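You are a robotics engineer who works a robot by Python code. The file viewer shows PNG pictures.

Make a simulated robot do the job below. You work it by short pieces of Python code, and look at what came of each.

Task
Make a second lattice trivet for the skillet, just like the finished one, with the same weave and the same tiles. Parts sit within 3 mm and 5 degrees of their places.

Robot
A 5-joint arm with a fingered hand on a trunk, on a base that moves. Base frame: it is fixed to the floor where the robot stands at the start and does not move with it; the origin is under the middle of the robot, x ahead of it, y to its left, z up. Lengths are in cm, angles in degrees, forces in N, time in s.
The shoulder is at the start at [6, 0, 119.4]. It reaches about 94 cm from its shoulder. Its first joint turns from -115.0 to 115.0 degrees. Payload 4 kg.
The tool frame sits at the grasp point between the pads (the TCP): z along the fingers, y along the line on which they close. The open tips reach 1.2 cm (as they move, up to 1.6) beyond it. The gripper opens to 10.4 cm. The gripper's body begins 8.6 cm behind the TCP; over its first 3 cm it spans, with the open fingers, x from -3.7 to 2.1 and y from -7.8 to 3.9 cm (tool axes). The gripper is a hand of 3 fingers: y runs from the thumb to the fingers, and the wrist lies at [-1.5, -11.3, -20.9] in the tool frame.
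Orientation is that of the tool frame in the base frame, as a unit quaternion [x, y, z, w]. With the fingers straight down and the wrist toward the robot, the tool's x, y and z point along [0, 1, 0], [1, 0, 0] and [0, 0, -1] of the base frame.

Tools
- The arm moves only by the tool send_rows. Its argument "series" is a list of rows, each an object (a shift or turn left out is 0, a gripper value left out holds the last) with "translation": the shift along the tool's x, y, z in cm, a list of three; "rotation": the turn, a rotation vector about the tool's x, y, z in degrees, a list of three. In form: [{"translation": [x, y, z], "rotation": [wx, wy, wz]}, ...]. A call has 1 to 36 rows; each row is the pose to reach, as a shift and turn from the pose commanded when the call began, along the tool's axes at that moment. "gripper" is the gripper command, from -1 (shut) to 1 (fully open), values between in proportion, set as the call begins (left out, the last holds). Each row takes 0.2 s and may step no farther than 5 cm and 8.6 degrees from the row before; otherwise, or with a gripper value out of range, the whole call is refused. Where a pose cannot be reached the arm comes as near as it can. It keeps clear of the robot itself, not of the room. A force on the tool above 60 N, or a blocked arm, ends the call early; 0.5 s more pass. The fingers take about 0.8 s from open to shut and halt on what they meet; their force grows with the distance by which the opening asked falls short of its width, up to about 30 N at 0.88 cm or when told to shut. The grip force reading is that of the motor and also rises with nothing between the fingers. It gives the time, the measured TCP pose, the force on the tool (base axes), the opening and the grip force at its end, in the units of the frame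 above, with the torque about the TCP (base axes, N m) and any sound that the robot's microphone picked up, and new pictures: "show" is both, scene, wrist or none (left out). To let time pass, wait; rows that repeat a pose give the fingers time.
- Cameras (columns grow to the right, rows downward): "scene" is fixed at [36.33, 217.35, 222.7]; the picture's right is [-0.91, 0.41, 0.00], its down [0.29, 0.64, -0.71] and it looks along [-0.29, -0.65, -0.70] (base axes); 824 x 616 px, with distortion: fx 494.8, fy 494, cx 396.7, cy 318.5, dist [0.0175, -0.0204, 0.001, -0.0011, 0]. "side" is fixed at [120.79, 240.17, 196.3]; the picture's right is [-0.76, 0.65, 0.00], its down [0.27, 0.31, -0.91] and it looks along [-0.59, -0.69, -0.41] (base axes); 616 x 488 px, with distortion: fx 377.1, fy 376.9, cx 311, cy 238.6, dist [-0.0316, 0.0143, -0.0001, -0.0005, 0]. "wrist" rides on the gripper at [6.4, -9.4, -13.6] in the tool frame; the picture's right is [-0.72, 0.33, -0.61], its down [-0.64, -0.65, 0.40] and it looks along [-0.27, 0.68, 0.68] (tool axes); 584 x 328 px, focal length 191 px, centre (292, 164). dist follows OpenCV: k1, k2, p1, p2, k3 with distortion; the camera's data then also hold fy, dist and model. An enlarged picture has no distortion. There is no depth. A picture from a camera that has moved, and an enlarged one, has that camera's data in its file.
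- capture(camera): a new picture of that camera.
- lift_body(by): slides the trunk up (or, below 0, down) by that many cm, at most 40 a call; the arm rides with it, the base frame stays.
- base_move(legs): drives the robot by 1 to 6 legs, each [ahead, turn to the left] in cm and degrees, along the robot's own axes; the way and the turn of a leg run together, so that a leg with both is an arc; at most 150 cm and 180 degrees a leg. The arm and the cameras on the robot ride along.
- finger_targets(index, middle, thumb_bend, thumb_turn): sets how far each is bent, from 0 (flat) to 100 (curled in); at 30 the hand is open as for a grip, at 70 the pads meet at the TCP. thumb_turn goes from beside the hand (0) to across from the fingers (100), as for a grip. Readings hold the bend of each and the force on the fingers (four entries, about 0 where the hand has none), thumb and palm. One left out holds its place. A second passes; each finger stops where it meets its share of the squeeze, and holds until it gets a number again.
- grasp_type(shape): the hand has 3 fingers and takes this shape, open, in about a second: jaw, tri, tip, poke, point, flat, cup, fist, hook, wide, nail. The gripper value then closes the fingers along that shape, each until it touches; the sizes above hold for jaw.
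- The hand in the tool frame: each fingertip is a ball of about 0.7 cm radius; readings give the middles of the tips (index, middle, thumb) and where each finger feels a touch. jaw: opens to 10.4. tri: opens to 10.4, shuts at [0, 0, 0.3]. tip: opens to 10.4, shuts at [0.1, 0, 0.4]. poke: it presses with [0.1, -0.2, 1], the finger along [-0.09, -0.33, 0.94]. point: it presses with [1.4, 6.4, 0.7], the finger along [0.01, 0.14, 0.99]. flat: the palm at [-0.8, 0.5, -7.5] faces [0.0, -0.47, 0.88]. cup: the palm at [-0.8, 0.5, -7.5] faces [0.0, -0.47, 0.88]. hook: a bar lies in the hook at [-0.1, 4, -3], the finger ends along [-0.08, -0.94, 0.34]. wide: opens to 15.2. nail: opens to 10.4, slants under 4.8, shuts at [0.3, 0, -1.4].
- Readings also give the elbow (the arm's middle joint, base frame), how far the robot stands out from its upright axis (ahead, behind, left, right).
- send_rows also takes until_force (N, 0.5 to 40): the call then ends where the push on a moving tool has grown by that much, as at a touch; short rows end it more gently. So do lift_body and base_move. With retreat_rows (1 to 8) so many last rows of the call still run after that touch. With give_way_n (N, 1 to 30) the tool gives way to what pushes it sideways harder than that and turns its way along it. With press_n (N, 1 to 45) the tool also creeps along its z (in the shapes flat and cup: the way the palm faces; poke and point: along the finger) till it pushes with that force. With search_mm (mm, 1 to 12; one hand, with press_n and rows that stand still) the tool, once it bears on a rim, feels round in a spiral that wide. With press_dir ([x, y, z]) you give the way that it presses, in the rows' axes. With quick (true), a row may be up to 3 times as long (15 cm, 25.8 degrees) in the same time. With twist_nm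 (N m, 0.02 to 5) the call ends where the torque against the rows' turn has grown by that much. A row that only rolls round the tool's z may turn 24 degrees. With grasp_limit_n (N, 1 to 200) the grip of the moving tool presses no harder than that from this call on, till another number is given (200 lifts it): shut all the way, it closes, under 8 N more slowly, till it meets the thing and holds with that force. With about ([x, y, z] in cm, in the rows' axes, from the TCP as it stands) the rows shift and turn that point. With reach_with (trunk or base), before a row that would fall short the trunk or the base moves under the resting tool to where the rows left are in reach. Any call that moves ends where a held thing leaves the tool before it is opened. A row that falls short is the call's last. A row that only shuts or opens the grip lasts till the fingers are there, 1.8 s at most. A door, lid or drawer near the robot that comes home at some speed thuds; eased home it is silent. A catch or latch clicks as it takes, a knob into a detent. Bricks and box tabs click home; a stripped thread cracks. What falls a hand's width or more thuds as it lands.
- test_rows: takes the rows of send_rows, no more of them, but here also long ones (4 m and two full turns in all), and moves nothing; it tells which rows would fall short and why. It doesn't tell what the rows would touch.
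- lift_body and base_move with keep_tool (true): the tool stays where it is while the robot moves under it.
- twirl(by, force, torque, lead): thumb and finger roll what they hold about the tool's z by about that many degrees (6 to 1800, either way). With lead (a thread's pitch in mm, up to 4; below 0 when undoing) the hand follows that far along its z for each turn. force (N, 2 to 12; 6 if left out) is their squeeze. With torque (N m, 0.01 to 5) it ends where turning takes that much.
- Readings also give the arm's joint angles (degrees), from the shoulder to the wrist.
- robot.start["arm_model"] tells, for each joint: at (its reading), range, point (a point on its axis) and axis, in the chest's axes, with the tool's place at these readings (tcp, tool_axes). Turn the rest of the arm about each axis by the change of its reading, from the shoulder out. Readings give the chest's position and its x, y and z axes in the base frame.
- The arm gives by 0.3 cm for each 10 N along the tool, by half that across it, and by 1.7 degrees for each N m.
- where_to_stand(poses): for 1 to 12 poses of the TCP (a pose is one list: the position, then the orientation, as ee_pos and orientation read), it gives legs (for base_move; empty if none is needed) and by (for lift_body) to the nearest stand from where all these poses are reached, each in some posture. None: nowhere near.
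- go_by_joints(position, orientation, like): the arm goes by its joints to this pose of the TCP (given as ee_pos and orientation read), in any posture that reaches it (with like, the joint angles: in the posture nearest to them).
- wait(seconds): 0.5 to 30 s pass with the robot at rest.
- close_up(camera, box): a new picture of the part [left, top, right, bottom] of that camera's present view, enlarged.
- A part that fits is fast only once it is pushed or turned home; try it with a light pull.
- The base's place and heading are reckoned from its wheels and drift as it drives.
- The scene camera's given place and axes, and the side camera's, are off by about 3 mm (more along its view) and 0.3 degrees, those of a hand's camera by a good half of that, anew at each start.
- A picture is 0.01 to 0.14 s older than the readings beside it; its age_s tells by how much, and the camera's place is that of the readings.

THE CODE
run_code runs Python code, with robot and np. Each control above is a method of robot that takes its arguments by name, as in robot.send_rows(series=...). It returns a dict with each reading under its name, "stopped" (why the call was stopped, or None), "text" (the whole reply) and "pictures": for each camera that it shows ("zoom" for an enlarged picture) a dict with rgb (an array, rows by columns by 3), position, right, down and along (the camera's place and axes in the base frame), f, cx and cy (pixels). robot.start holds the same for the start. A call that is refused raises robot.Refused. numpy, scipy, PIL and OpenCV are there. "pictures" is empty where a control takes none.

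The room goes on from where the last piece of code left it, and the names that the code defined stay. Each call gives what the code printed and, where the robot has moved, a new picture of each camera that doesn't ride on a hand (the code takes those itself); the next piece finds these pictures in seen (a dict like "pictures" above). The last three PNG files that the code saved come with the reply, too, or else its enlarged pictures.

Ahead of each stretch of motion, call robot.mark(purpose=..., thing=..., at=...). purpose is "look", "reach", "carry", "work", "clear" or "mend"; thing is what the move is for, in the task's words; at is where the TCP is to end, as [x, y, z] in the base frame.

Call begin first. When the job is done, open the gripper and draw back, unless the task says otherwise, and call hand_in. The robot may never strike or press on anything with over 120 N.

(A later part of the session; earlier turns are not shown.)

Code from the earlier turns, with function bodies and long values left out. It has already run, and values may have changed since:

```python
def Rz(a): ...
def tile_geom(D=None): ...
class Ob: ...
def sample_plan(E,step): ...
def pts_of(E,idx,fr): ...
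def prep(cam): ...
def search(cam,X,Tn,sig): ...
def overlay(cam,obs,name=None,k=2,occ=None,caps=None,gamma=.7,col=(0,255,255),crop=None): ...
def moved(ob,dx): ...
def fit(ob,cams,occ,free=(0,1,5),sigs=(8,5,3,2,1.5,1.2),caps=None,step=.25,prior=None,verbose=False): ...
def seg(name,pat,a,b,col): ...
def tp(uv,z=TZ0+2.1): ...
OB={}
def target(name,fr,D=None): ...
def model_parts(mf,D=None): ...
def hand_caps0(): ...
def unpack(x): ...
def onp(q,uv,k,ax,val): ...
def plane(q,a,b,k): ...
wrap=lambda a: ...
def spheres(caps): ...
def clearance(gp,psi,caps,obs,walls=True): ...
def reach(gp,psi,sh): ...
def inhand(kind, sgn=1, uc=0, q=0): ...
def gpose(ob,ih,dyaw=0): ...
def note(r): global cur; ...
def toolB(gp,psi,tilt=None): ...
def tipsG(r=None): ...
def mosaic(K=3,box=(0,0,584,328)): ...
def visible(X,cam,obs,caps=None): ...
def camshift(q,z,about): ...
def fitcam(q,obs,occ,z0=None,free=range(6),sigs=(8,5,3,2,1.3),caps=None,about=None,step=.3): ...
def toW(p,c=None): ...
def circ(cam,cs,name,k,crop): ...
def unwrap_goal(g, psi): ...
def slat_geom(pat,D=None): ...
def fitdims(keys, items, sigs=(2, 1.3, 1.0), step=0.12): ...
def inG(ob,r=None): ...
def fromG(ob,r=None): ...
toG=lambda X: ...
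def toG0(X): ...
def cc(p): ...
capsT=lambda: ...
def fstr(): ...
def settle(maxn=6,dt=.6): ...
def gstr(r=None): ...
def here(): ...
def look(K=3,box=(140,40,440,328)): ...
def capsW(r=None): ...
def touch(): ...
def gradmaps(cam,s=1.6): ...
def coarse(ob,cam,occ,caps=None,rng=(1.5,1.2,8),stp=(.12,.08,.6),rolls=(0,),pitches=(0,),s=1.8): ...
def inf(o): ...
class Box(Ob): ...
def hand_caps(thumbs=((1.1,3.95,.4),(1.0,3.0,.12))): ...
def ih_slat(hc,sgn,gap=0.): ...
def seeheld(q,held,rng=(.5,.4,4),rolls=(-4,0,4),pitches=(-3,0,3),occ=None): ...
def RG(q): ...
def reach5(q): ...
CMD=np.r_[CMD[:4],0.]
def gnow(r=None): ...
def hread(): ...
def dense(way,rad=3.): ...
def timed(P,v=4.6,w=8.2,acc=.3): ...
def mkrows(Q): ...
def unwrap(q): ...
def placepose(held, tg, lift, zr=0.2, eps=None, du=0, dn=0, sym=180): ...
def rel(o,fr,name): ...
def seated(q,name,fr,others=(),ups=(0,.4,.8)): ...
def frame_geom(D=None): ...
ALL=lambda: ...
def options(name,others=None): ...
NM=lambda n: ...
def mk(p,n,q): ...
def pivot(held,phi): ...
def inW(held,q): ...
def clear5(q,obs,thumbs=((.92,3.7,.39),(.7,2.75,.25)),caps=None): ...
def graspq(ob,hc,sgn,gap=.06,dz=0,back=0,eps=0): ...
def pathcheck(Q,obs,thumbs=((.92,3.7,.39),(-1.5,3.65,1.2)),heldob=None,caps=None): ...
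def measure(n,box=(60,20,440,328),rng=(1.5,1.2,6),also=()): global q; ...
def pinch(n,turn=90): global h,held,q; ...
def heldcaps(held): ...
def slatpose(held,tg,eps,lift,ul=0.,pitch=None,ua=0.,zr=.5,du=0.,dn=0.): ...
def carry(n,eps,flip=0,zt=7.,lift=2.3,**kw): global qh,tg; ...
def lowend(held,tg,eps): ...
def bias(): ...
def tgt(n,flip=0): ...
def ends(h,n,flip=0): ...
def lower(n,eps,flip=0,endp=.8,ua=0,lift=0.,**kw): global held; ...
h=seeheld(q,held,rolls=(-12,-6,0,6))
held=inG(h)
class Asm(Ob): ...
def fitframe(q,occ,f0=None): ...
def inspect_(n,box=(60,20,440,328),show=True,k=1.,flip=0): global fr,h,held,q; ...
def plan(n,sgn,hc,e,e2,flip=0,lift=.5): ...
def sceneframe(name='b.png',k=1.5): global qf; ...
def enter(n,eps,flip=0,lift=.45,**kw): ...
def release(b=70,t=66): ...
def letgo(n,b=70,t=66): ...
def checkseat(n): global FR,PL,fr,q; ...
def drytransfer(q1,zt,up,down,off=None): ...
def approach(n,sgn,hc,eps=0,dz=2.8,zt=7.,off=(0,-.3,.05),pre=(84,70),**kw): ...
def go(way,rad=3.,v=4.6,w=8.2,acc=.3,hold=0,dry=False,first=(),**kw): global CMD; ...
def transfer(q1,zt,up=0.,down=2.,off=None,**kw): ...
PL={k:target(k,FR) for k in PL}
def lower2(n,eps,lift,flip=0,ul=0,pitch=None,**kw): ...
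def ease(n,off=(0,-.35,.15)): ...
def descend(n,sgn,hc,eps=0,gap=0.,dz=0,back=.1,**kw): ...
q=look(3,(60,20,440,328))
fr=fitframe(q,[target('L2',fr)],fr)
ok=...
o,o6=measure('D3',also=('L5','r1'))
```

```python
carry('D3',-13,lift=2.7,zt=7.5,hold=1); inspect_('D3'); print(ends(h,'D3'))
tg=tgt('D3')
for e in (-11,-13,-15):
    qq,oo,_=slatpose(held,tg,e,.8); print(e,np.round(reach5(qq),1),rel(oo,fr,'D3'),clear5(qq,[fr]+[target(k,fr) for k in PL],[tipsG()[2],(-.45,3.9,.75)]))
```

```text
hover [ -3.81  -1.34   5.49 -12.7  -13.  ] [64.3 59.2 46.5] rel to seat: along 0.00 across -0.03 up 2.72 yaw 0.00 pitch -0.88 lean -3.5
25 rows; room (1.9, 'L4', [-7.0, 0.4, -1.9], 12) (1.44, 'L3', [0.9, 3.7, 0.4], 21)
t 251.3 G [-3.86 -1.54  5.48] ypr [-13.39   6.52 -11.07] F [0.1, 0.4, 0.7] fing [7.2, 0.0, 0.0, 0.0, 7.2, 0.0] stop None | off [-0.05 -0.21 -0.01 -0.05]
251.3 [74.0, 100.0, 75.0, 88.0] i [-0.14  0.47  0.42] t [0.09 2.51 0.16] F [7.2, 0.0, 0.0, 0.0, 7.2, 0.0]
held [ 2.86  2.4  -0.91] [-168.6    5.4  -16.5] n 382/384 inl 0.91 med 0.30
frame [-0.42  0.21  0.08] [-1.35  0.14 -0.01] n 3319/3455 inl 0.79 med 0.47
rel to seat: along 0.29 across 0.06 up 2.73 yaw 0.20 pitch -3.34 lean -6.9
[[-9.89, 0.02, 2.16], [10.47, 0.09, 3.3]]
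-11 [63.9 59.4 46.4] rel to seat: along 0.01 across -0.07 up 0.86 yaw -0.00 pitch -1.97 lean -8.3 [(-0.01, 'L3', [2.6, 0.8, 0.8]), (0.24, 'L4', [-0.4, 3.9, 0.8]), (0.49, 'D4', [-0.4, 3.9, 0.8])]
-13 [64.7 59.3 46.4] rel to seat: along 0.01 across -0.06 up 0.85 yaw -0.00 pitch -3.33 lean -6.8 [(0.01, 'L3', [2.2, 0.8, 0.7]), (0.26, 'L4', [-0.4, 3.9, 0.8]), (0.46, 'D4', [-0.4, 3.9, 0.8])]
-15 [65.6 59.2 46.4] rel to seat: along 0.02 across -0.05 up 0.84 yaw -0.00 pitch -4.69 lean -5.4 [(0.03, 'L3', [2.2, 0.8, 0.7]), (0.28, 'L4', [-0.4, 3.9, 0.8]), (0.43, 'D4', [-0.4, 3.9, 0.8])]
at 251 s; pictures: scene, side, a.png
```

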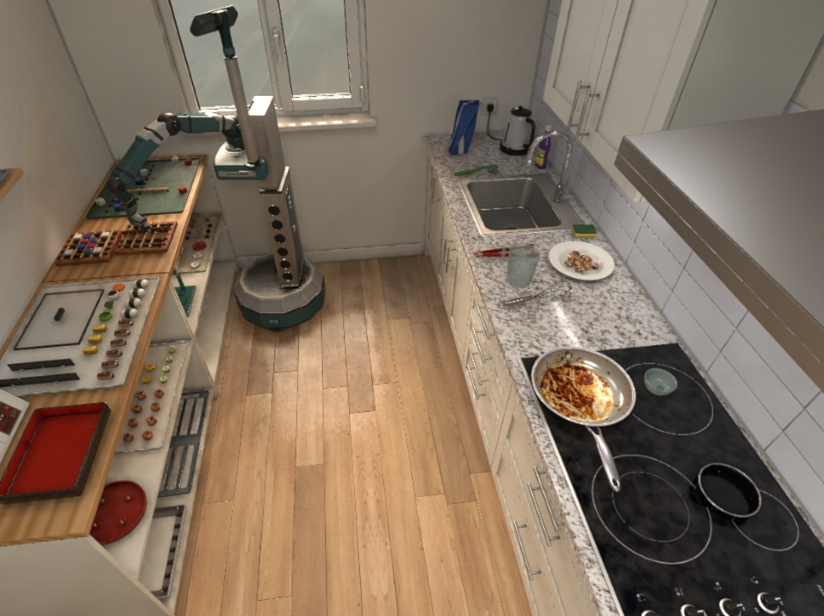

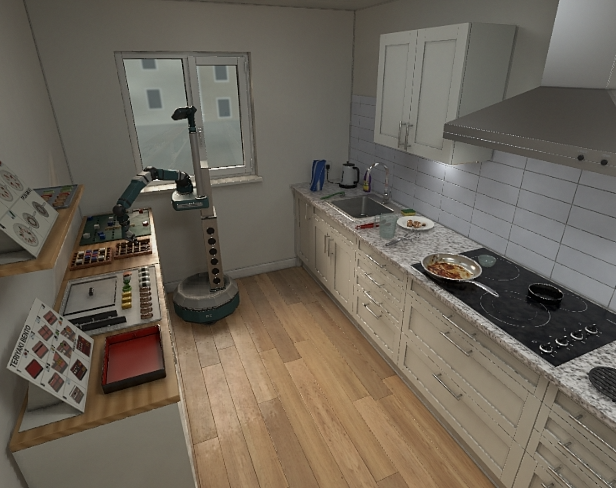

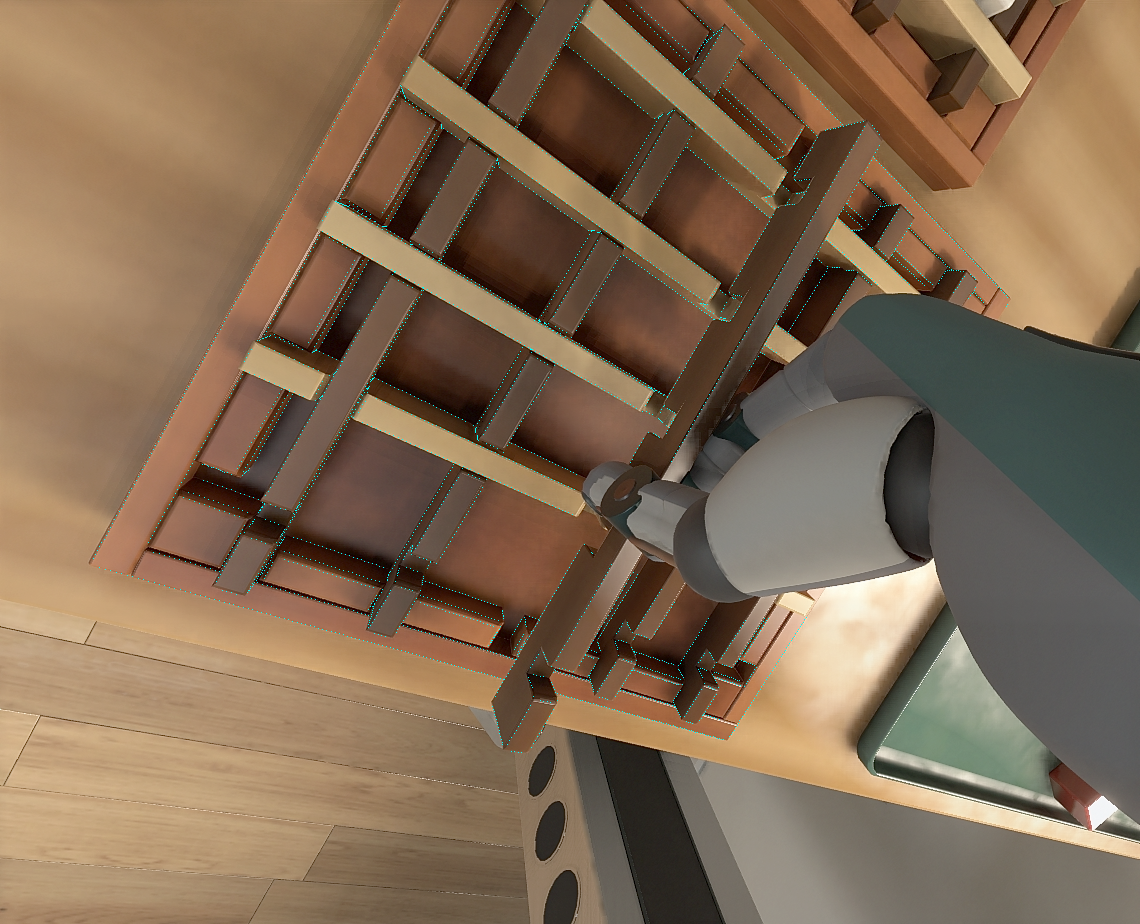

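```python
enter('D3',-16,lift=.6)
e=ends(h,'D3')
if min(e[0][2],e[1][2])<.8 and not cur['stopped']: lower('D3',-16,endp=4.3,ua=-6)
```

```text
rel to seat: along 0.04 across 0.01 up 1.56 yaw -0.00 pitch -5.38 lean -4.7 [65.9 59.1 46.4]
t 253.5 G [-3.52 -1.52  4.52] ypr [-13.81   8.02 -13.55] F [-0.4, -0.2, 0.6] fing [7.4, 0.0, 0.0, 0.0, 7.4, 0.1] stop None | off [-0.01 -0.29  0.03 -0.11]
253.5 [74.0, 100.0, 75.0, 88.0] i [-0.14  0.47  0.42] t [0.09 2.51 0.16] F [7.4, 0.0, 0.0, 0.0, 7.4, 0.1]
held [ 2.85  2.41 -0.9 ] [-168.5    5.7  -16.5] n 358/361 inl 0.93 med 0.31
frame [-0.48  0.19  0.01] [-1.29  0.16 -0.13] n 3072/3185 inl 0.77 med 0.46
rel to seat: along -0.01 across -0.01 up 1.64 yaw 0.09 pitch -5.09 lean -4.7
ends [[-10.18, -0.03, 0.77], [10.15, 0.01, 2.52]]
[ -3.55  -1.21   3.75 -12.84 -16.  ] 0.0 rel to seat: along 0.03 across -0.02 up 0.90 yaw -0.01 pitch -5.06 lean -4.7
[ -3.55  -1.22   3.59 -12.77 -16.  ] 0.8 rel to seat: along -0.00 across -0.02 up 0.77 yaw -0.01 pitch -4.30 lean -4.7
room [(-0.05, 'L3', [2.2, 0.8, 0.7]), (0.35, 'L4', [0.1, 2.5, 0.2]), (1.0, 'D2', [3.4, -1.2, 1.5])]
t 255.3 G [-3.57 -1.35  3.81] ypr [-13.98   7.93 -13.52] F [0.5, 0.0, 1.0] fing [8.7, 0.1, 0.1, 0.0, 7.3, 0.1] stop stopped in row 7: the force on the tool changed by as much as was asked; the commanded pose now lies on the row's line, as far along as the tool got | off [ 0.  0.  0. -0.]
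255.3 [75.0, 100.0, 75.0, 88.0] i [-0.08  0.53  0.4 ] t [0.09 2.51 0.16] F [8.7, 0.1, 0.1, 0.0, 7.3, 0.1]
held [ 2.88  2.35 -0.83] [-169.2    6.5  -15.3] n 352/355 inl 0.94 med 0.32
frame [-0.49 -0.05  0.03] [-1.55  0.21 -0.22] n 3064/3180 inl 0.76 med 0.48
rel to seat: along 0.01 across -0.08 up 1.02 yaw -0.42 pitch -4.11 lean -3.4
ends [[-10.17, -0.01, 0.32], [10.18, -0.15, 1.71]]
at 255 s; pictures: scene, side, a.png
```

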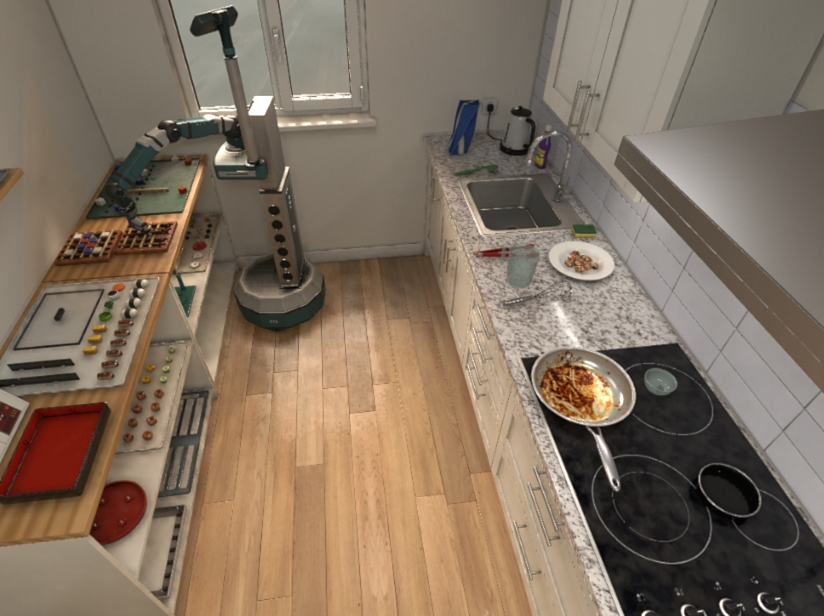

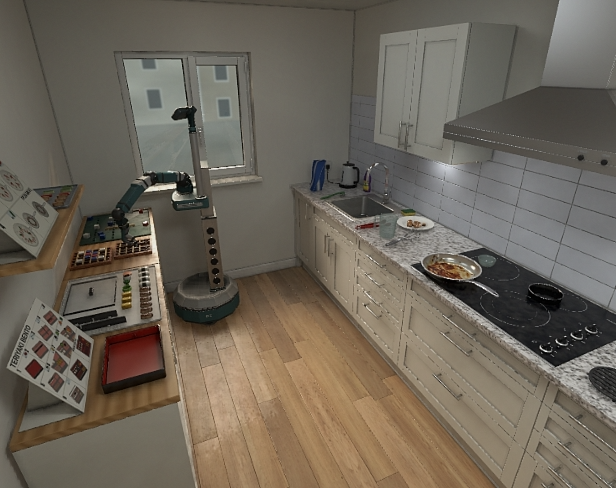

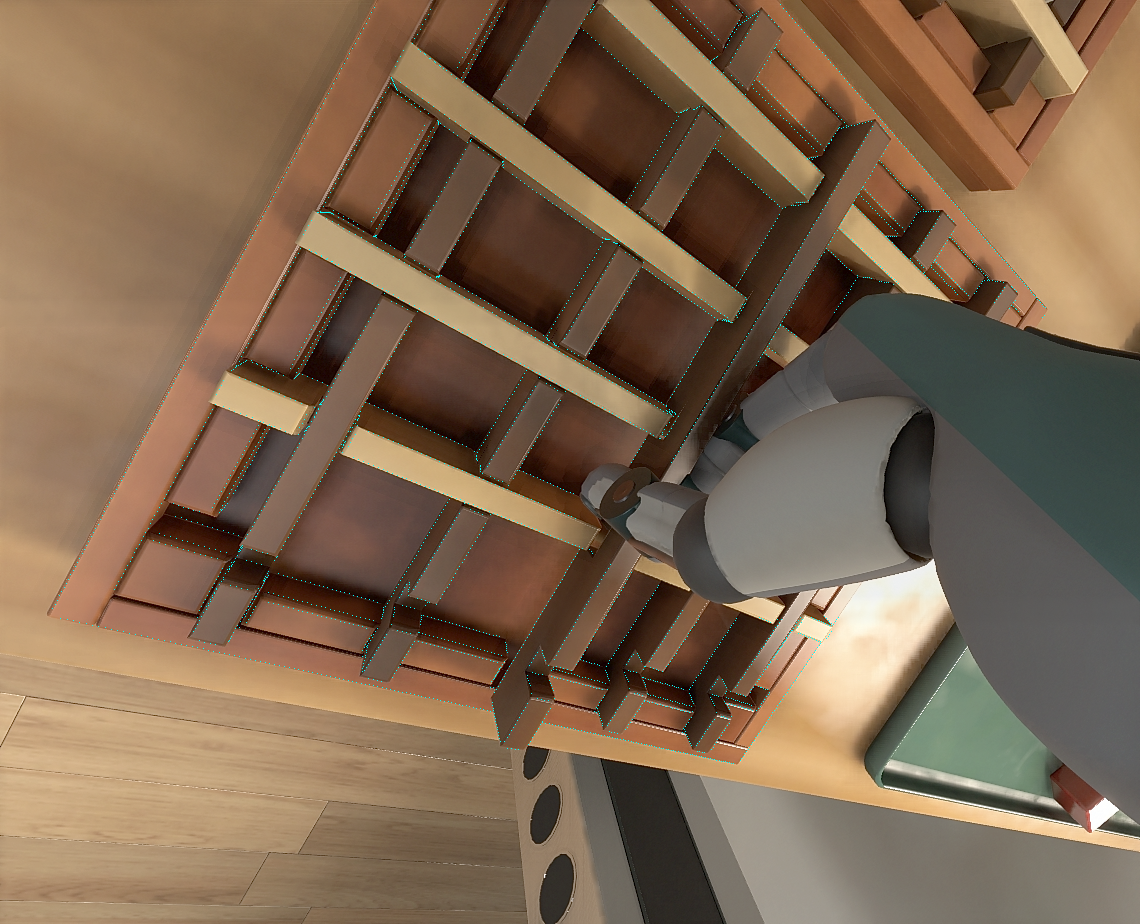

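```python
d=np.array([-.01,-.24,.02]); CMD[:3]-=d; fr.t-=d; CMD[3]+=.2
ok=letgo('D3',72,73)
if not ok: ok=ease('D3',(0,-.35,.15))
print(ok)
```

```text
256.6 [75.0, 100.0, 74.0, 71.0] i [-0.11  0.47  0.56] t [-0.18  4.3   0.67] F [0.3, 0.0, 0.0, 0.0, 0.0, 0.0] None
rel to seat: along -0.03 across -0.01 up 0.62 yaw -0.39 pitch -2.23 lean -2.1 n 300/338 inl 0.92 med 0.25 frame [-0.48  0.25  0.03] -1.4
t 258.0 G [-3.64 -1.71  3.86] ypr [-13.64   8.11 -13.59] F [-0.3, 0.0, 0.7] fing [0.1, 0.1, 0.0, 0.0, 0.1, 0.1] stop None | off [ 0.   -0.26 -0.08  0.16]
258.0 [75.0, 100.0, 75.0, 77.0] i [-0.11  0.47  0.56] t [0.09 3.89 0.56] F [0.1, 0.1, 0.0, 0.0, 0.1, 0.1] None
rel to seat: along 0.01 across -0.02 up 0.02 yaw -0.09 pitch -0.25 lean -0.4 n 351/353 inl 0.88 med 0.30 frame [-0.4   0.33  0.09] -1.4
True
at 258 s; pictures: scene, side, b.png
```

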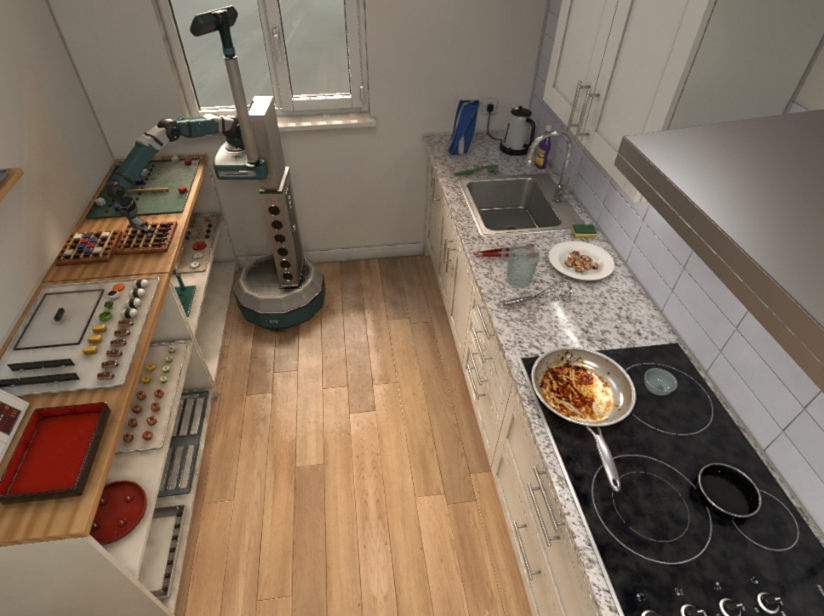

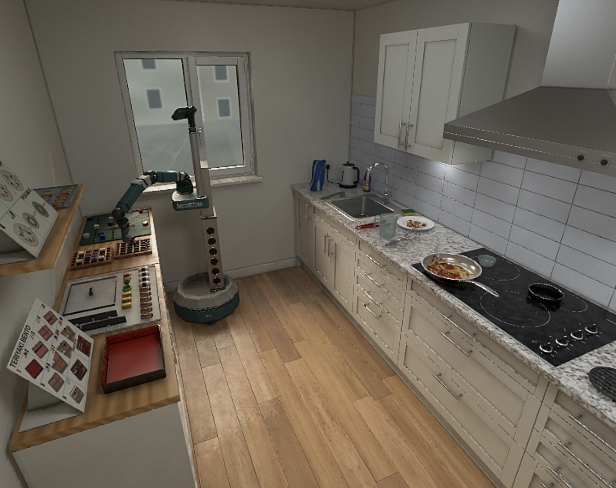

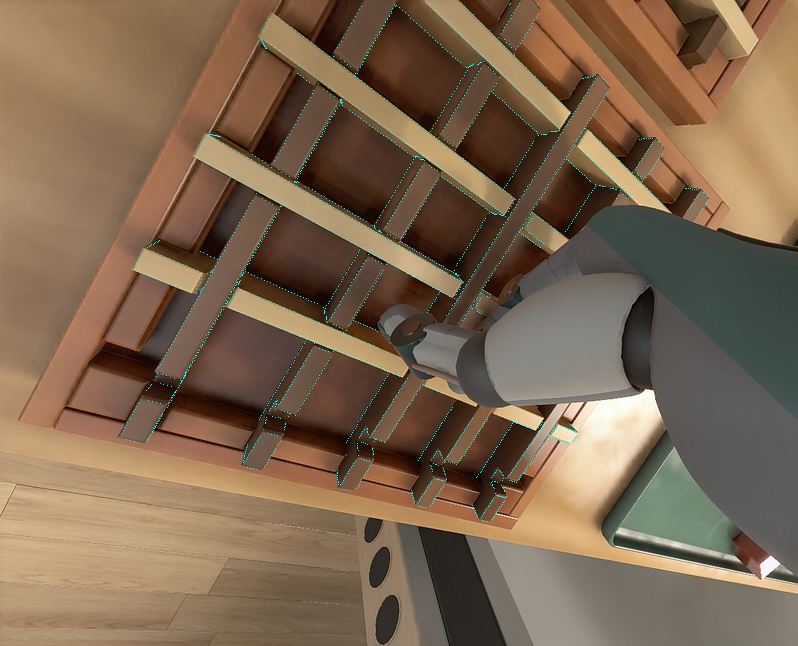

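```python
for fl,e2 in ((0,-13),(180,13),(180,16)):
    for hc in (-1.4,-1.1,2.6,2.9): plan('L5',-1,hc,9,e2,flip=fl,lift=.6)
```

```text
L5 -1 -1.4 9 [50.6  9.6 -1. ] (-0.01, 'peg', [1.5, 3.6, 0.2]) | -13 [ 57.  156.4  55.6][88.6  1.9 -4.9][(0.12, 'D3', [-0.0, 0.6, 0.5]), (0.14, 'D2', [1.9, 0.8, 0.5])]
L5 -1 -1.1 9 [50.3  9.6 -1. ] (0.22, 'peg', [1.5, 3.6, 0.2]) | -13 [ 57.3 156.6  55.8][88.6  1.9 -4.9][(-0.16, 'D3', [-0.0, 0.6, 0.5]), (0.28, 'D2', [2.2, 0.8, 0.7])]
L5 -1 2.6 9 [46.6  9.6 -1. ] (2.58, 'peg', [4.0, 1.0, 1.2]) | -13 [ 60.5 158.7  58. ][88.6  2.2 -5.3][(0.01, 'D4', [-0.0, 0.6, 0.5]), (0.05, 'D3', [2.2, 0.8, 0.7])]
L5 -1 2.9 9 [46.3  9.6 -1. ] (2.81, 'peg', [4.3, 1.0, 1.5]) | -13 [ 60.7 158.9  58.1][88.6  2.2 -5.4][(-0.29, 'D4', [-0.0, 0.6, 0.5]), (0.19, 'D3', [2.2, 0.8, 0.7])]
L5 -1 -1.4 9 [50.6  9.6 -1. ] (-0.01, 'peg', [1.5, 3.6, 0.2]) | 13 [ 57.7 -24.8  54.5][-91.4   1.7  -4.7][(0.1, 'frame', [0.9, 2.7, 0.1]), (0.12, 'D3', [-0.0, 0.6, 0.5])]
L5 -1 -1.1 9 [50.3  9.6 -1. ] (0.22, 'peg', [1.5, 3.6, 0.2]) | 13 [ 57.5 -25.   54.3][-91.4   1.7  -4.6][(-0.16, 'D3', [-0.0, 0.6, 0.5]), (0.09, 'frame', [0.9, 2.7, 0.1])]
L5 -1 2.6 9 [46.6  9.6 -1. ] (2.58, 'peg', [4.0, 1.0, 1.2]) | 13 [ 54.4 -27.1  52.3][-91.4   1.5  -4.2][(-0.01, 'frame', [0.9, 2.7, 0.1]), (0.04, 'D2', [-0.0, 0.6, 0.5])]
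L5 -1 2.9 9 [46.3  9.6 -1. ] (2.81, 'peg', [4.3, 1.0, 1.5]) | 13 [ 54.2 -27.2  52.1][-91.4   1.4  -4.2][(-0.25, 'D2', [-0.0, 0.6, 0.5]), (-0.02, 'frame', [0.9, 2.7, 0.1])]
L5 -1 -1.4 9 [50.6  9.6 -1. ] (-0.01, 'peg', [1.5, 3.6, 0.2]) | 16 [ 56.4 -24.8  54.5][-91.4   4.2  -3. ][(0.09, 'D3', [-0.0, 0.6, 0.5]), (0.16, 'frame', [0.9, 2.7, 0.1])]
L5 -1 -1.1 9 [50.3  9.6 -1. ] (0.22, 'peg', [1.5, 3.6, 0.2]) | 16 [ 56.2 -24.9  54.3][-91.4   4.2  -2.9][(-0.18, 'D3', [-0.0, 0.6, 0.5]), (0.14, 'frame', [0.9, 2.7, 0.1])]
L5 -1 2.6 9 [46.6  9.6 -1. ] (2.58, 'peg', [4.0, 1.0, 1.2]) | 16 [ 53.1 -27.   52.3][-91.4   3.9  -2.5][(-0.11, 'frame', [0.9, 2.7, 0.1]), (-0.04, 'D2', [-0.0, 0.6, 0.5])]
L5 -1 2.9 9 [46.3  9.6 -1. ] (2.81, 'peg', [4.3, 1.0, 1.5]) | 16 [ 52.9 -27.2  52.1][-91.4   3.9  -2.4][(-0.34, 'D2', [-0.0, 0.6, 0.5]), (-0.13, 'frame', [0.9, 2.7, 0.1])]
at 258 s; pictures: none, as the robot has not moved
```

```python
approach('L5',-1,2.5,eps=9.5,off=None,pre=(85,70))
o,o6=measure('L5',also=('r1','b2','b1'))
```

```text
15 rows, least room (1.83, 'L5', [-0.0, 0.6, 0.5], 9)
t 261.4 G [  5.37 -45.83   4.14] ypr [-10.77  -9.37   1.51] F [0.2, 0.6, -0.4] fing [0.0, 0.0, 0.1, 0.1, 0.1, 0.0] stop None | off [-0.1  -0.34  0.   -0.02]
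261.4 [75.0, 100.0, 74.0, 77.0] i [-0.11  0.47  0.56] t [-0.03  3.9   0.6 ] F [0.0, 0.0, 0.1, 0.1, 0.1, 0.0]
262.5 [75.0, 100.0, 87.0, 78.0] i [-0.11  0.47  0.56] t [1.41 3.75 0.23] F [0.0, 0.1, 0.1, 0.0, 0.1, 0.0]
was [  8.28 -43.45   0.3 ] 179.18 now [  8.5  -43.38   0.3 ] 179.12 n 389/389 inl 0.67 med 0.36 | free z [  8.51 -43.33   0.56] 179.13 n 386/390 inl 0.95 med 0.23
r1 [-0.19  0.06  0.  ] -4.6 n 28/28 inl 0.75 med 0.32
b2 [0.27 0.05 0.  ] -9.2 n 41/50 inl 0.80 med 0.55
b1 not seen
at 263 s; pictures: scene, side, a.png
```

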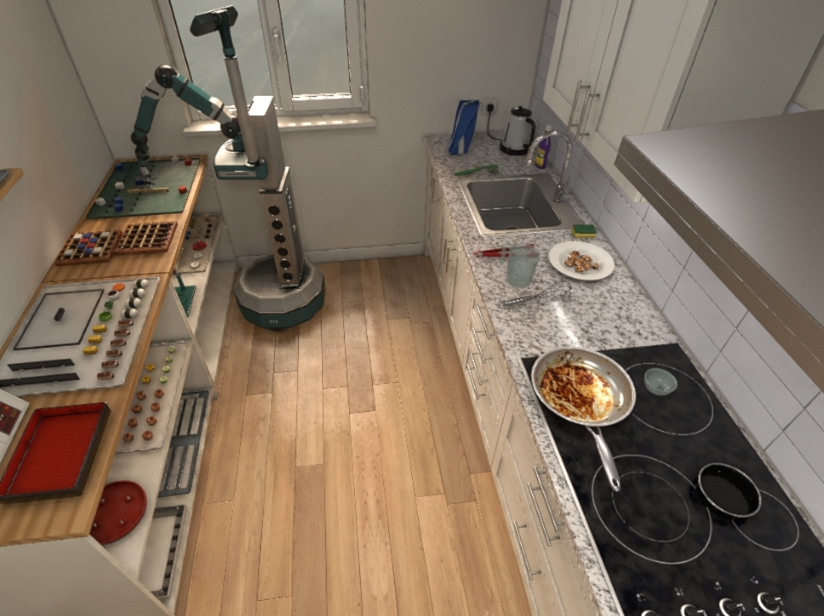

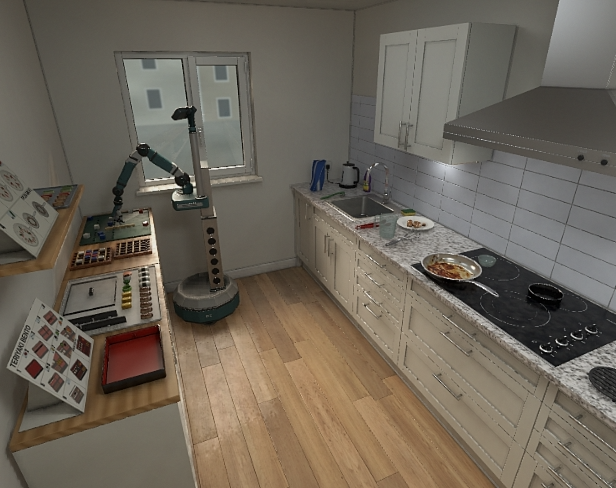

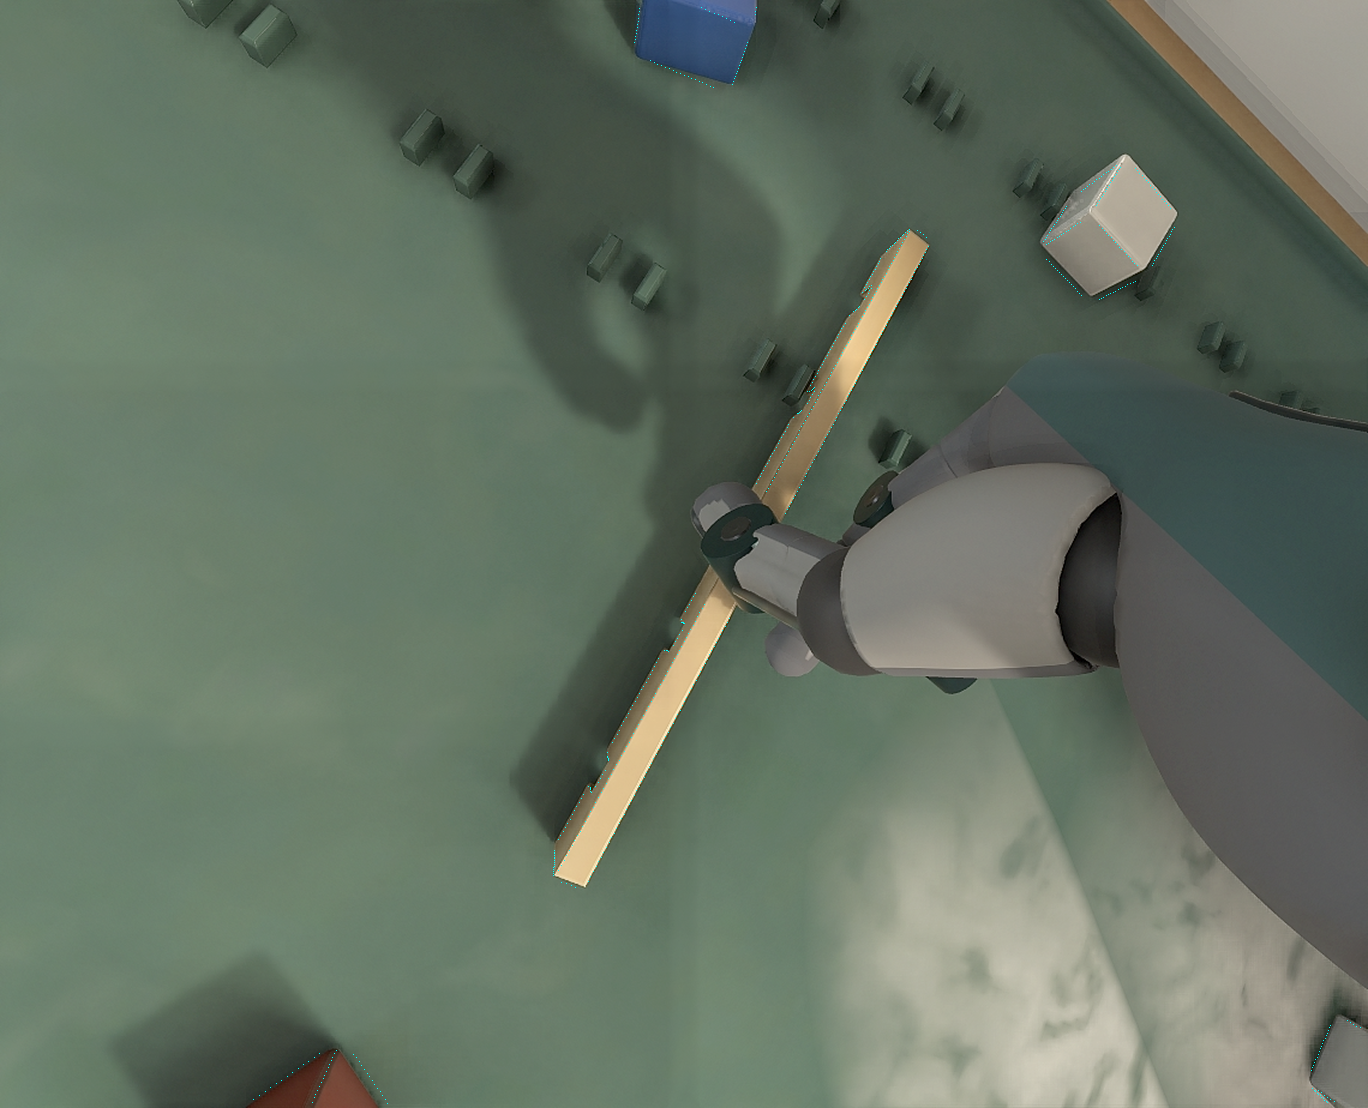

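```python
a=fit(o6,[q],[],free=range(6),caps=capsW(),sigs=(3,2,1.3),step=.15); print(a.t.round(2),a.ypr().round(2),inf(a),a.info['sd'].round(3))
a=fit(OB['w2'],[q],[],free=(0,1,2,5),caps=capsW(),sigs=(5,3,2,1.3),step=.1); print(a.t.round(2),OB['w2'].t.round(2),inf(a))
print(cur['text'][:200], CMD)
q1=look(3,(60,20,440,328)); a=fit(o6,[q1],[],free=(0,1,2,5),caps=capsW(),sigs=(3,2,1.3),step=.15); print(a.t.round(2),inf(a))
OB['b2'].R=Rz(27.5); OB['r1'].R=Rz(-32.3)
```

```text
[  8.51 -43.32   0.41] [179.09  -0.19  -1.32] n 390/390 inl 0.97 med 0.13 [0.01 0.01 0.04 0.16 0.29 0.06]
[ 24.7  -49.92   0.12] [ 24.33 -49.95   0.3 ] n 168/186 inl 0.84 med 0.14
t: 262.5
ee_pos: [59.37, -49.28, 92.08]
orientation: [0.822, 0.518, -0.116, -0.207]
ft_force: [-0.4, -0.2, 0.8]
mean force: [0.02, 0.07, -0.16]
ft_torque: [-0.01, 0.01, 0.0]
grip_width: 2.13
grasp_for [  5.47 -45.49   4.14 -10.62   9.5 ]
[  8.51 -43.33   0.56] n 386/390 inl 0.95 med 0.23
at 263 s; pictures: 889_zoom.png, 890_zoom.png, 891_zoom.png
```

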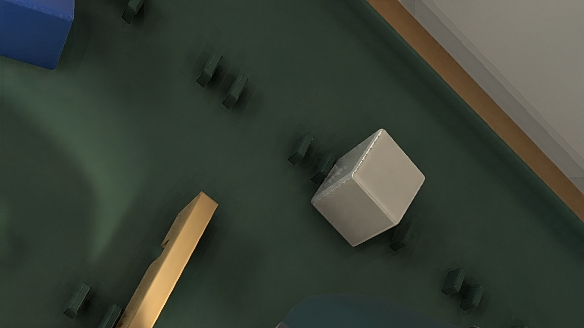

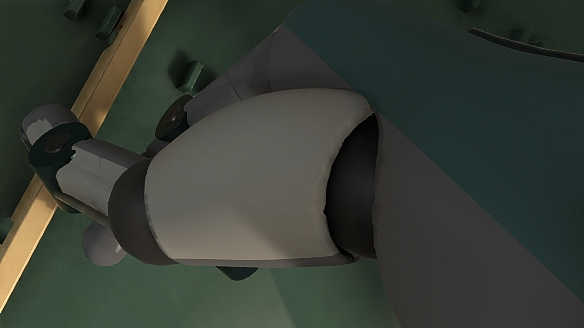

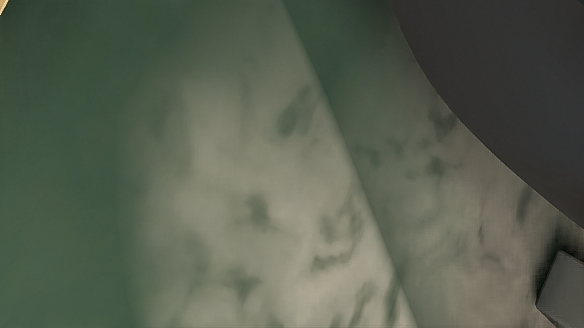

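```python
o6.t[:]=[8.51,-43.35,.38]; OB['L5']=o6
if descend('L5',-1,2.5,eps=9.5,gap=0,back=.08,dz=0,grasp_limit_n=7) and .6<tipsG()[2][0]<1.8: pinch('L5')
```

```text
room [(2.41, 'peg', [4.0, 1.0, 1.2]), (2.98, 'peg', [4.0, 1.0, 1.2]), (4.52, 'peg', [4.6, -1.3, 2.5])]
t 264.6 G [  5.81 -45.42   1.35] ypr [-10.65  -9.48   1.48] F [-1.1, 0.3, 0.8] fing [0.0, 0.0, 0.0, 0.0, 0.0, 0.1] stop None | off [ 0.04 -0.39 -0.06  0.16]
264.6 [75.0, 100.0, 88.0, 78.0] i [-0.11  0.47  0.56] t [1.41 3.75 0.23] F [0.0, 0.0, 0.0, 0.0, 0.0, 0.1]
265.8 [75.0, 100.0, 84.0, 91.0] i [-0.11  0.47  0.56] t [1.03 2.7  0.09] F [8.1, 0.1, 0.0, 0.1, 8.0, 0.1] [array([1.66, 1.21, 0.7 ]), None, array([0.87, 1.88, 0.82])]
held [ 1.98  2.14 -1.35] [-169.3   -9.7  -13.8] n 388/388 inl 0.86 med 0.15
at 266 s; pictures: scene, side, a.png
```

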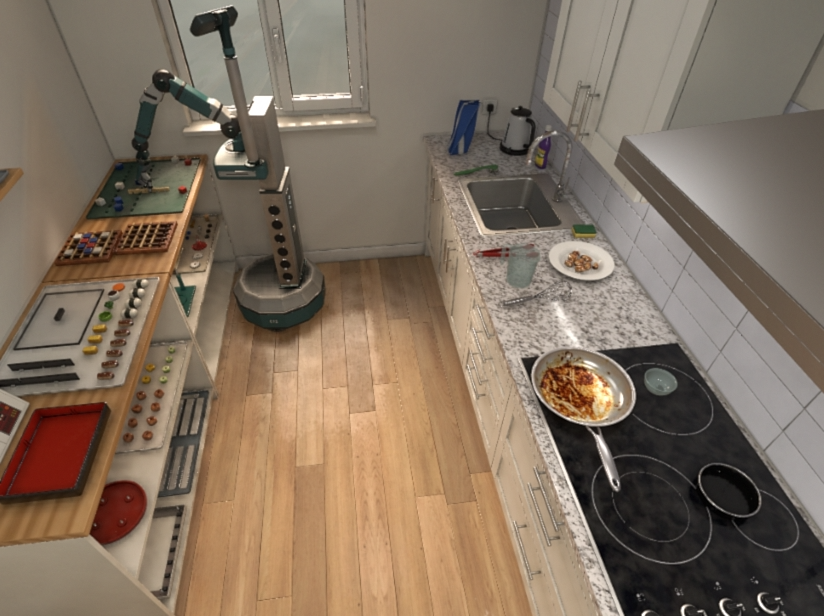

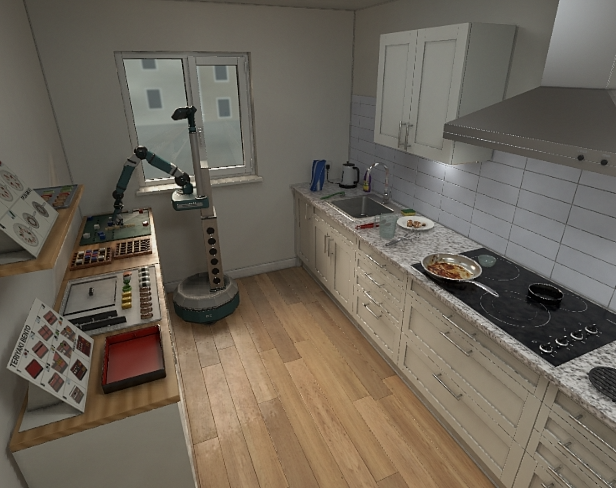

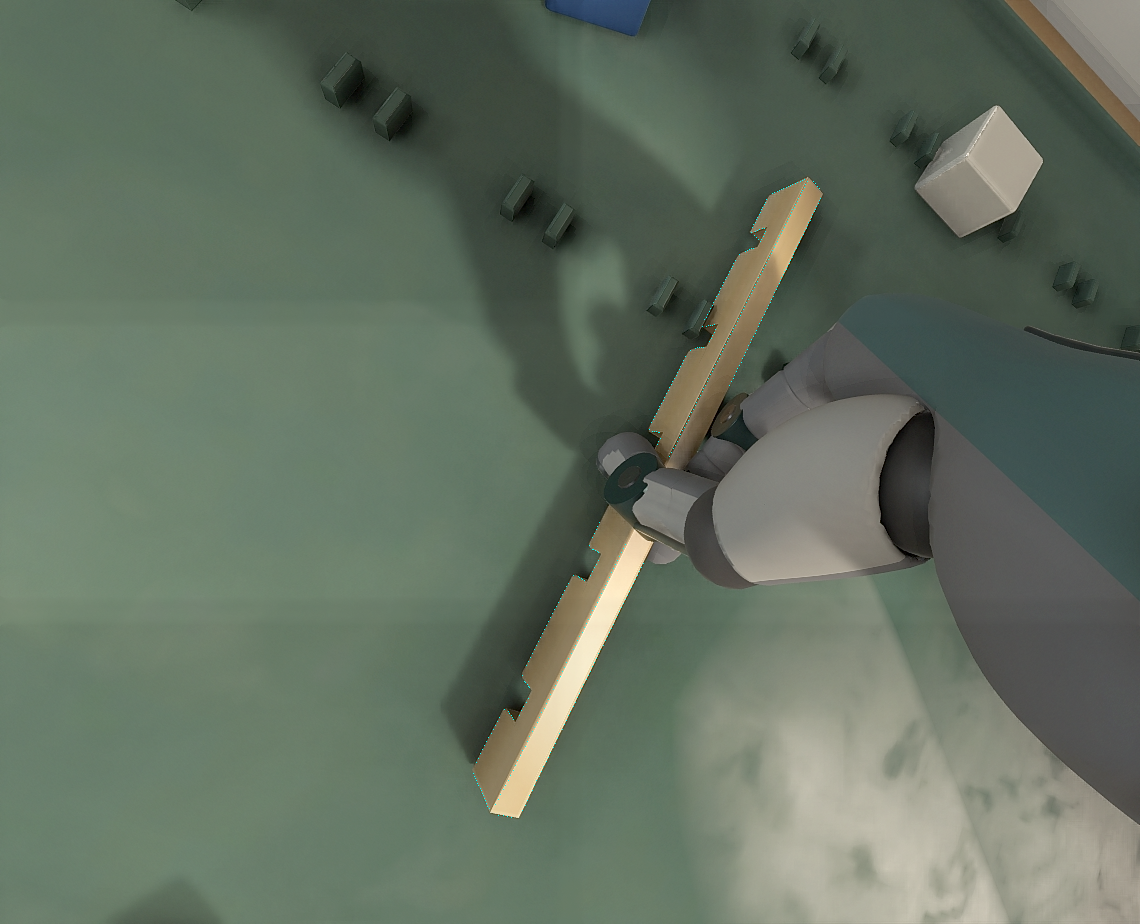

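```python
carry('L5',15,flip=180,lift=2.7,zt=7.5,hold=1); inspect_('L5'); print(ends(h,'L5',180))
tg=tgt('L5',180)
for e in (15,17):
    qq,oo,_=slatpose(held,tg,e,.7); print(e,np.round(reach5(qq),1),rel(oo,fr,'L5'),clear5(qq,[fr]+[target(k,fr) for k in PL],[tipsG()[2],(-.45,3.9,.75)]))
```

```text
hover [-7.   -2.17  4.95 78.52 15.  ] [ 53.6 -26.1  52.4] rel to seat: along 0.01 across 0.04 up 2.73 yaw 0.00 pitch 2.36 lean -4.8
17 rows; room (1.88, 'D1', [-5.6, 0.6, 0.3], 11) (1.29, 'D3', [0.9, 3.7, 0.4], 13)
t 269.6 G [-6.84 -2.49  4.96] ypr [ 79.17 -13.75  -6.72] F [0.4, 1.3, 0.5] fing [7.9, 0.0, 0.1, 0.0, 7.8, 0.0] stop None | off [ 0.16 -0.31  0.01 -0.18]
269.6 [75.0, 100.0, 83.0, 91.0] i [-0.11  0.47  0.56] t [1.03 2.7  0.09] F [7.9, 0.0, 0.1, 0.0, 7.8, 0.0]
held [ 1.97  2.15 -1.36] [-168.9   -9.3  -12.8] n 388/388 inl 0.75 med 0.39
frame [-0.65  0.58  0.03] [-1.08  0.11 -0.3 ] n 2861/2975 inl 0.80 med 0.38
rel to seat: along -0.31 across -0.13 up 2.81 yaw 0.21 pitch 2.66 lean -3.8
[[-9.87, 0.09, 3.33], [10.5, 0.17, 2.28]]
15 [ 53.9 -25.6  52.7] rel to seat: along 0.01 across 0.03 up 0.73 yaw -0.01 pitch 2.75 lean -3.9 [(-0.09, 'D3', [1.0, 2.7, 0.1]), (0.01, 'frame', [1.0, 2.7, 0.1]), (0.27, 'D2', [-0.0, 0.6, 0.5])]
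17 [ 53.1 -25.5  52.7] rel to seat: along 0.02 across 0.02 up 0.72 yaw -0.01 pitch 4.37 lean -2.7 [(-0.07, 'D3', [1.0, 2.7, 0.1]), (-0.06, 'frame', [-0.4, 3.9, 0.8]), (0.22, 'D2', [-0.0, 0.6, 0.5])]
at 270 s; pictures: scene, side, a.png
```

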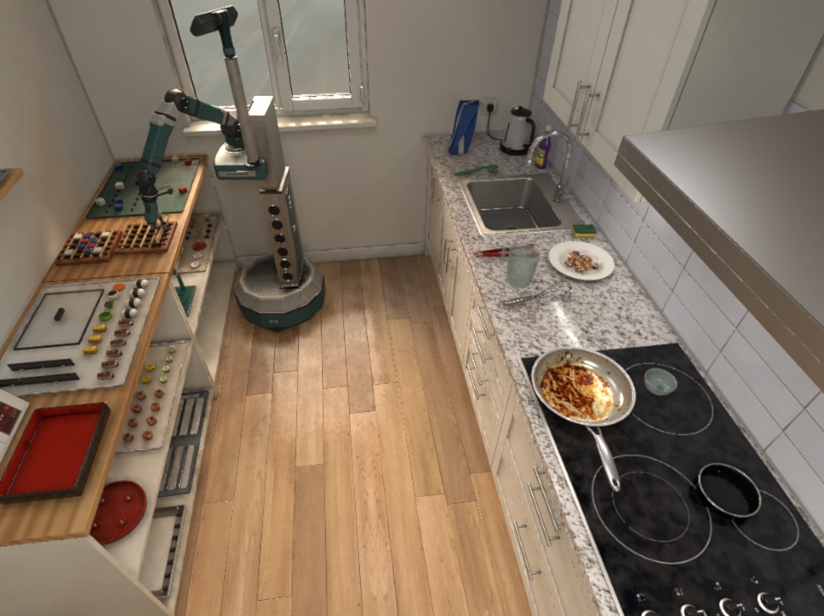

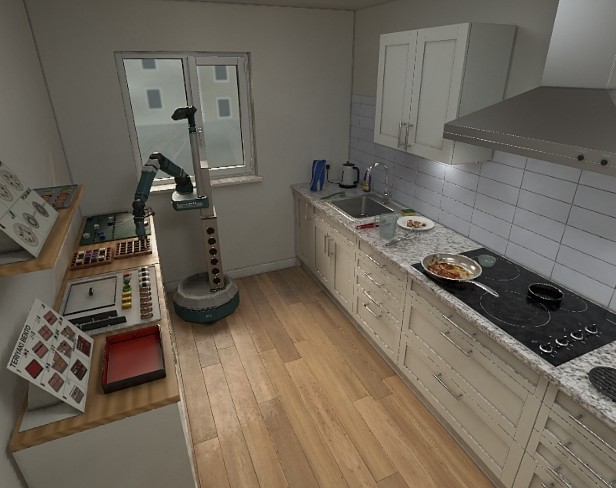

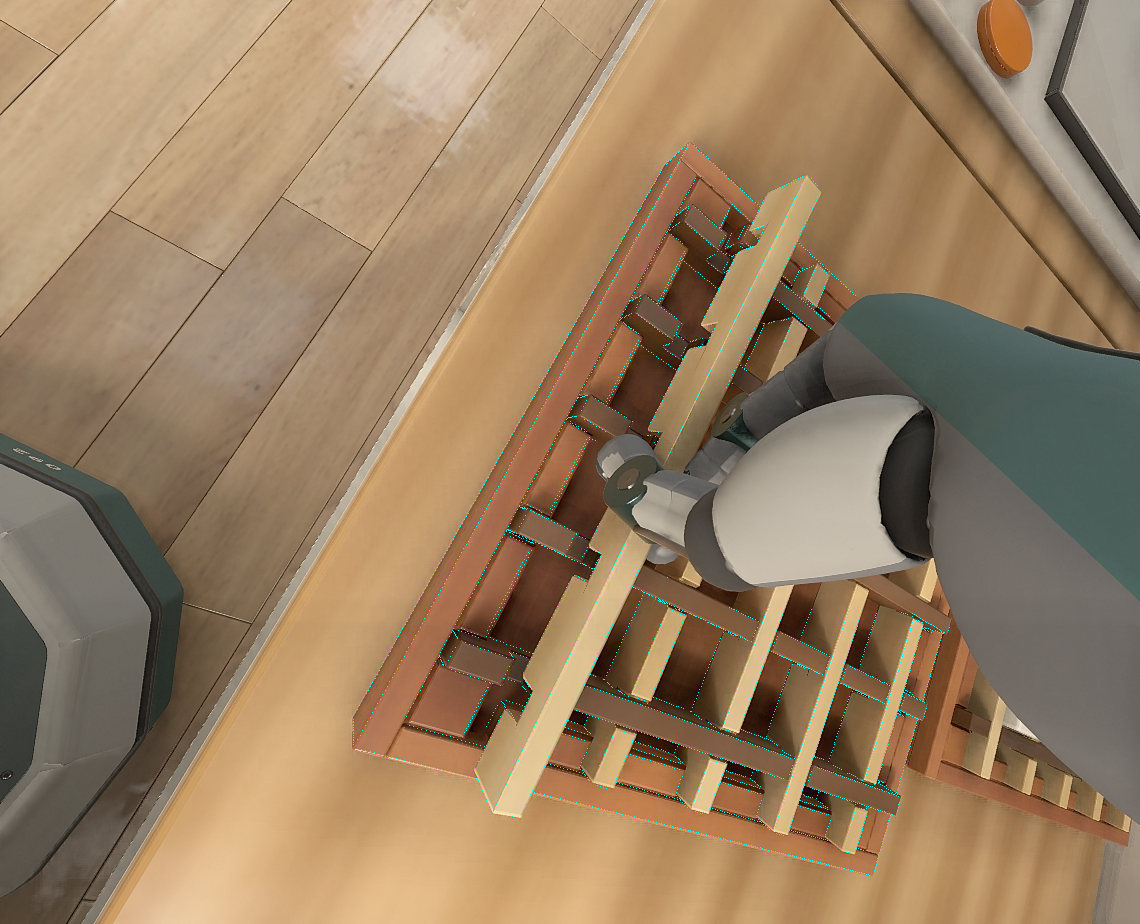

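```python
enter('L5',15,flip=180,lift=.36)
```

```text
rel to seat: along 0.03 across -0.02 up 0.93 yaw -0.01 pitch 2.74 lean -3.9 [ 53.9 -25.6  52.7]
t 272.2 G [-7.1  -2.17  3.22] ypr [ 79.04 -13.74  -6.75] F [0.4, -1.5, 1.2] fing [8.3, 0.0, 0.0, 0.0, 9.6, 0.0] stop stopped in row 10: the force on the tool changed by as much as was asked; the commanded pose now lies on the row's line, as far along as the tool got | off [ 0.    0.    0.   -0.01]
272.2 [75.0, 100.0, 82.0, 91.0] i [-0.11  0.47  0.56] t [0.82 2.65 0.16] F [8.3, 0.0, 0.0, 0.0, 9.6, 0.0]
held [ 1.93  2.12 -1.37] [-168.8   -9.6  -12.3] n 347/347 inl 0.71 med 0.32
frame [-0.56  0.19  0.11] [-1.35  0.13 -0.41] n 2720/2800 inl 0.75 med 0.48
rel to seat: along 0.01 across 0.03 up 0.99 yaw 0.17 pitch 2.43 lean -3.4
ends [[-10.2, -0.06, 1.49], [10.18, 0.0, 0.48]]
at 272 s; pictures: scene, side, a.png
```

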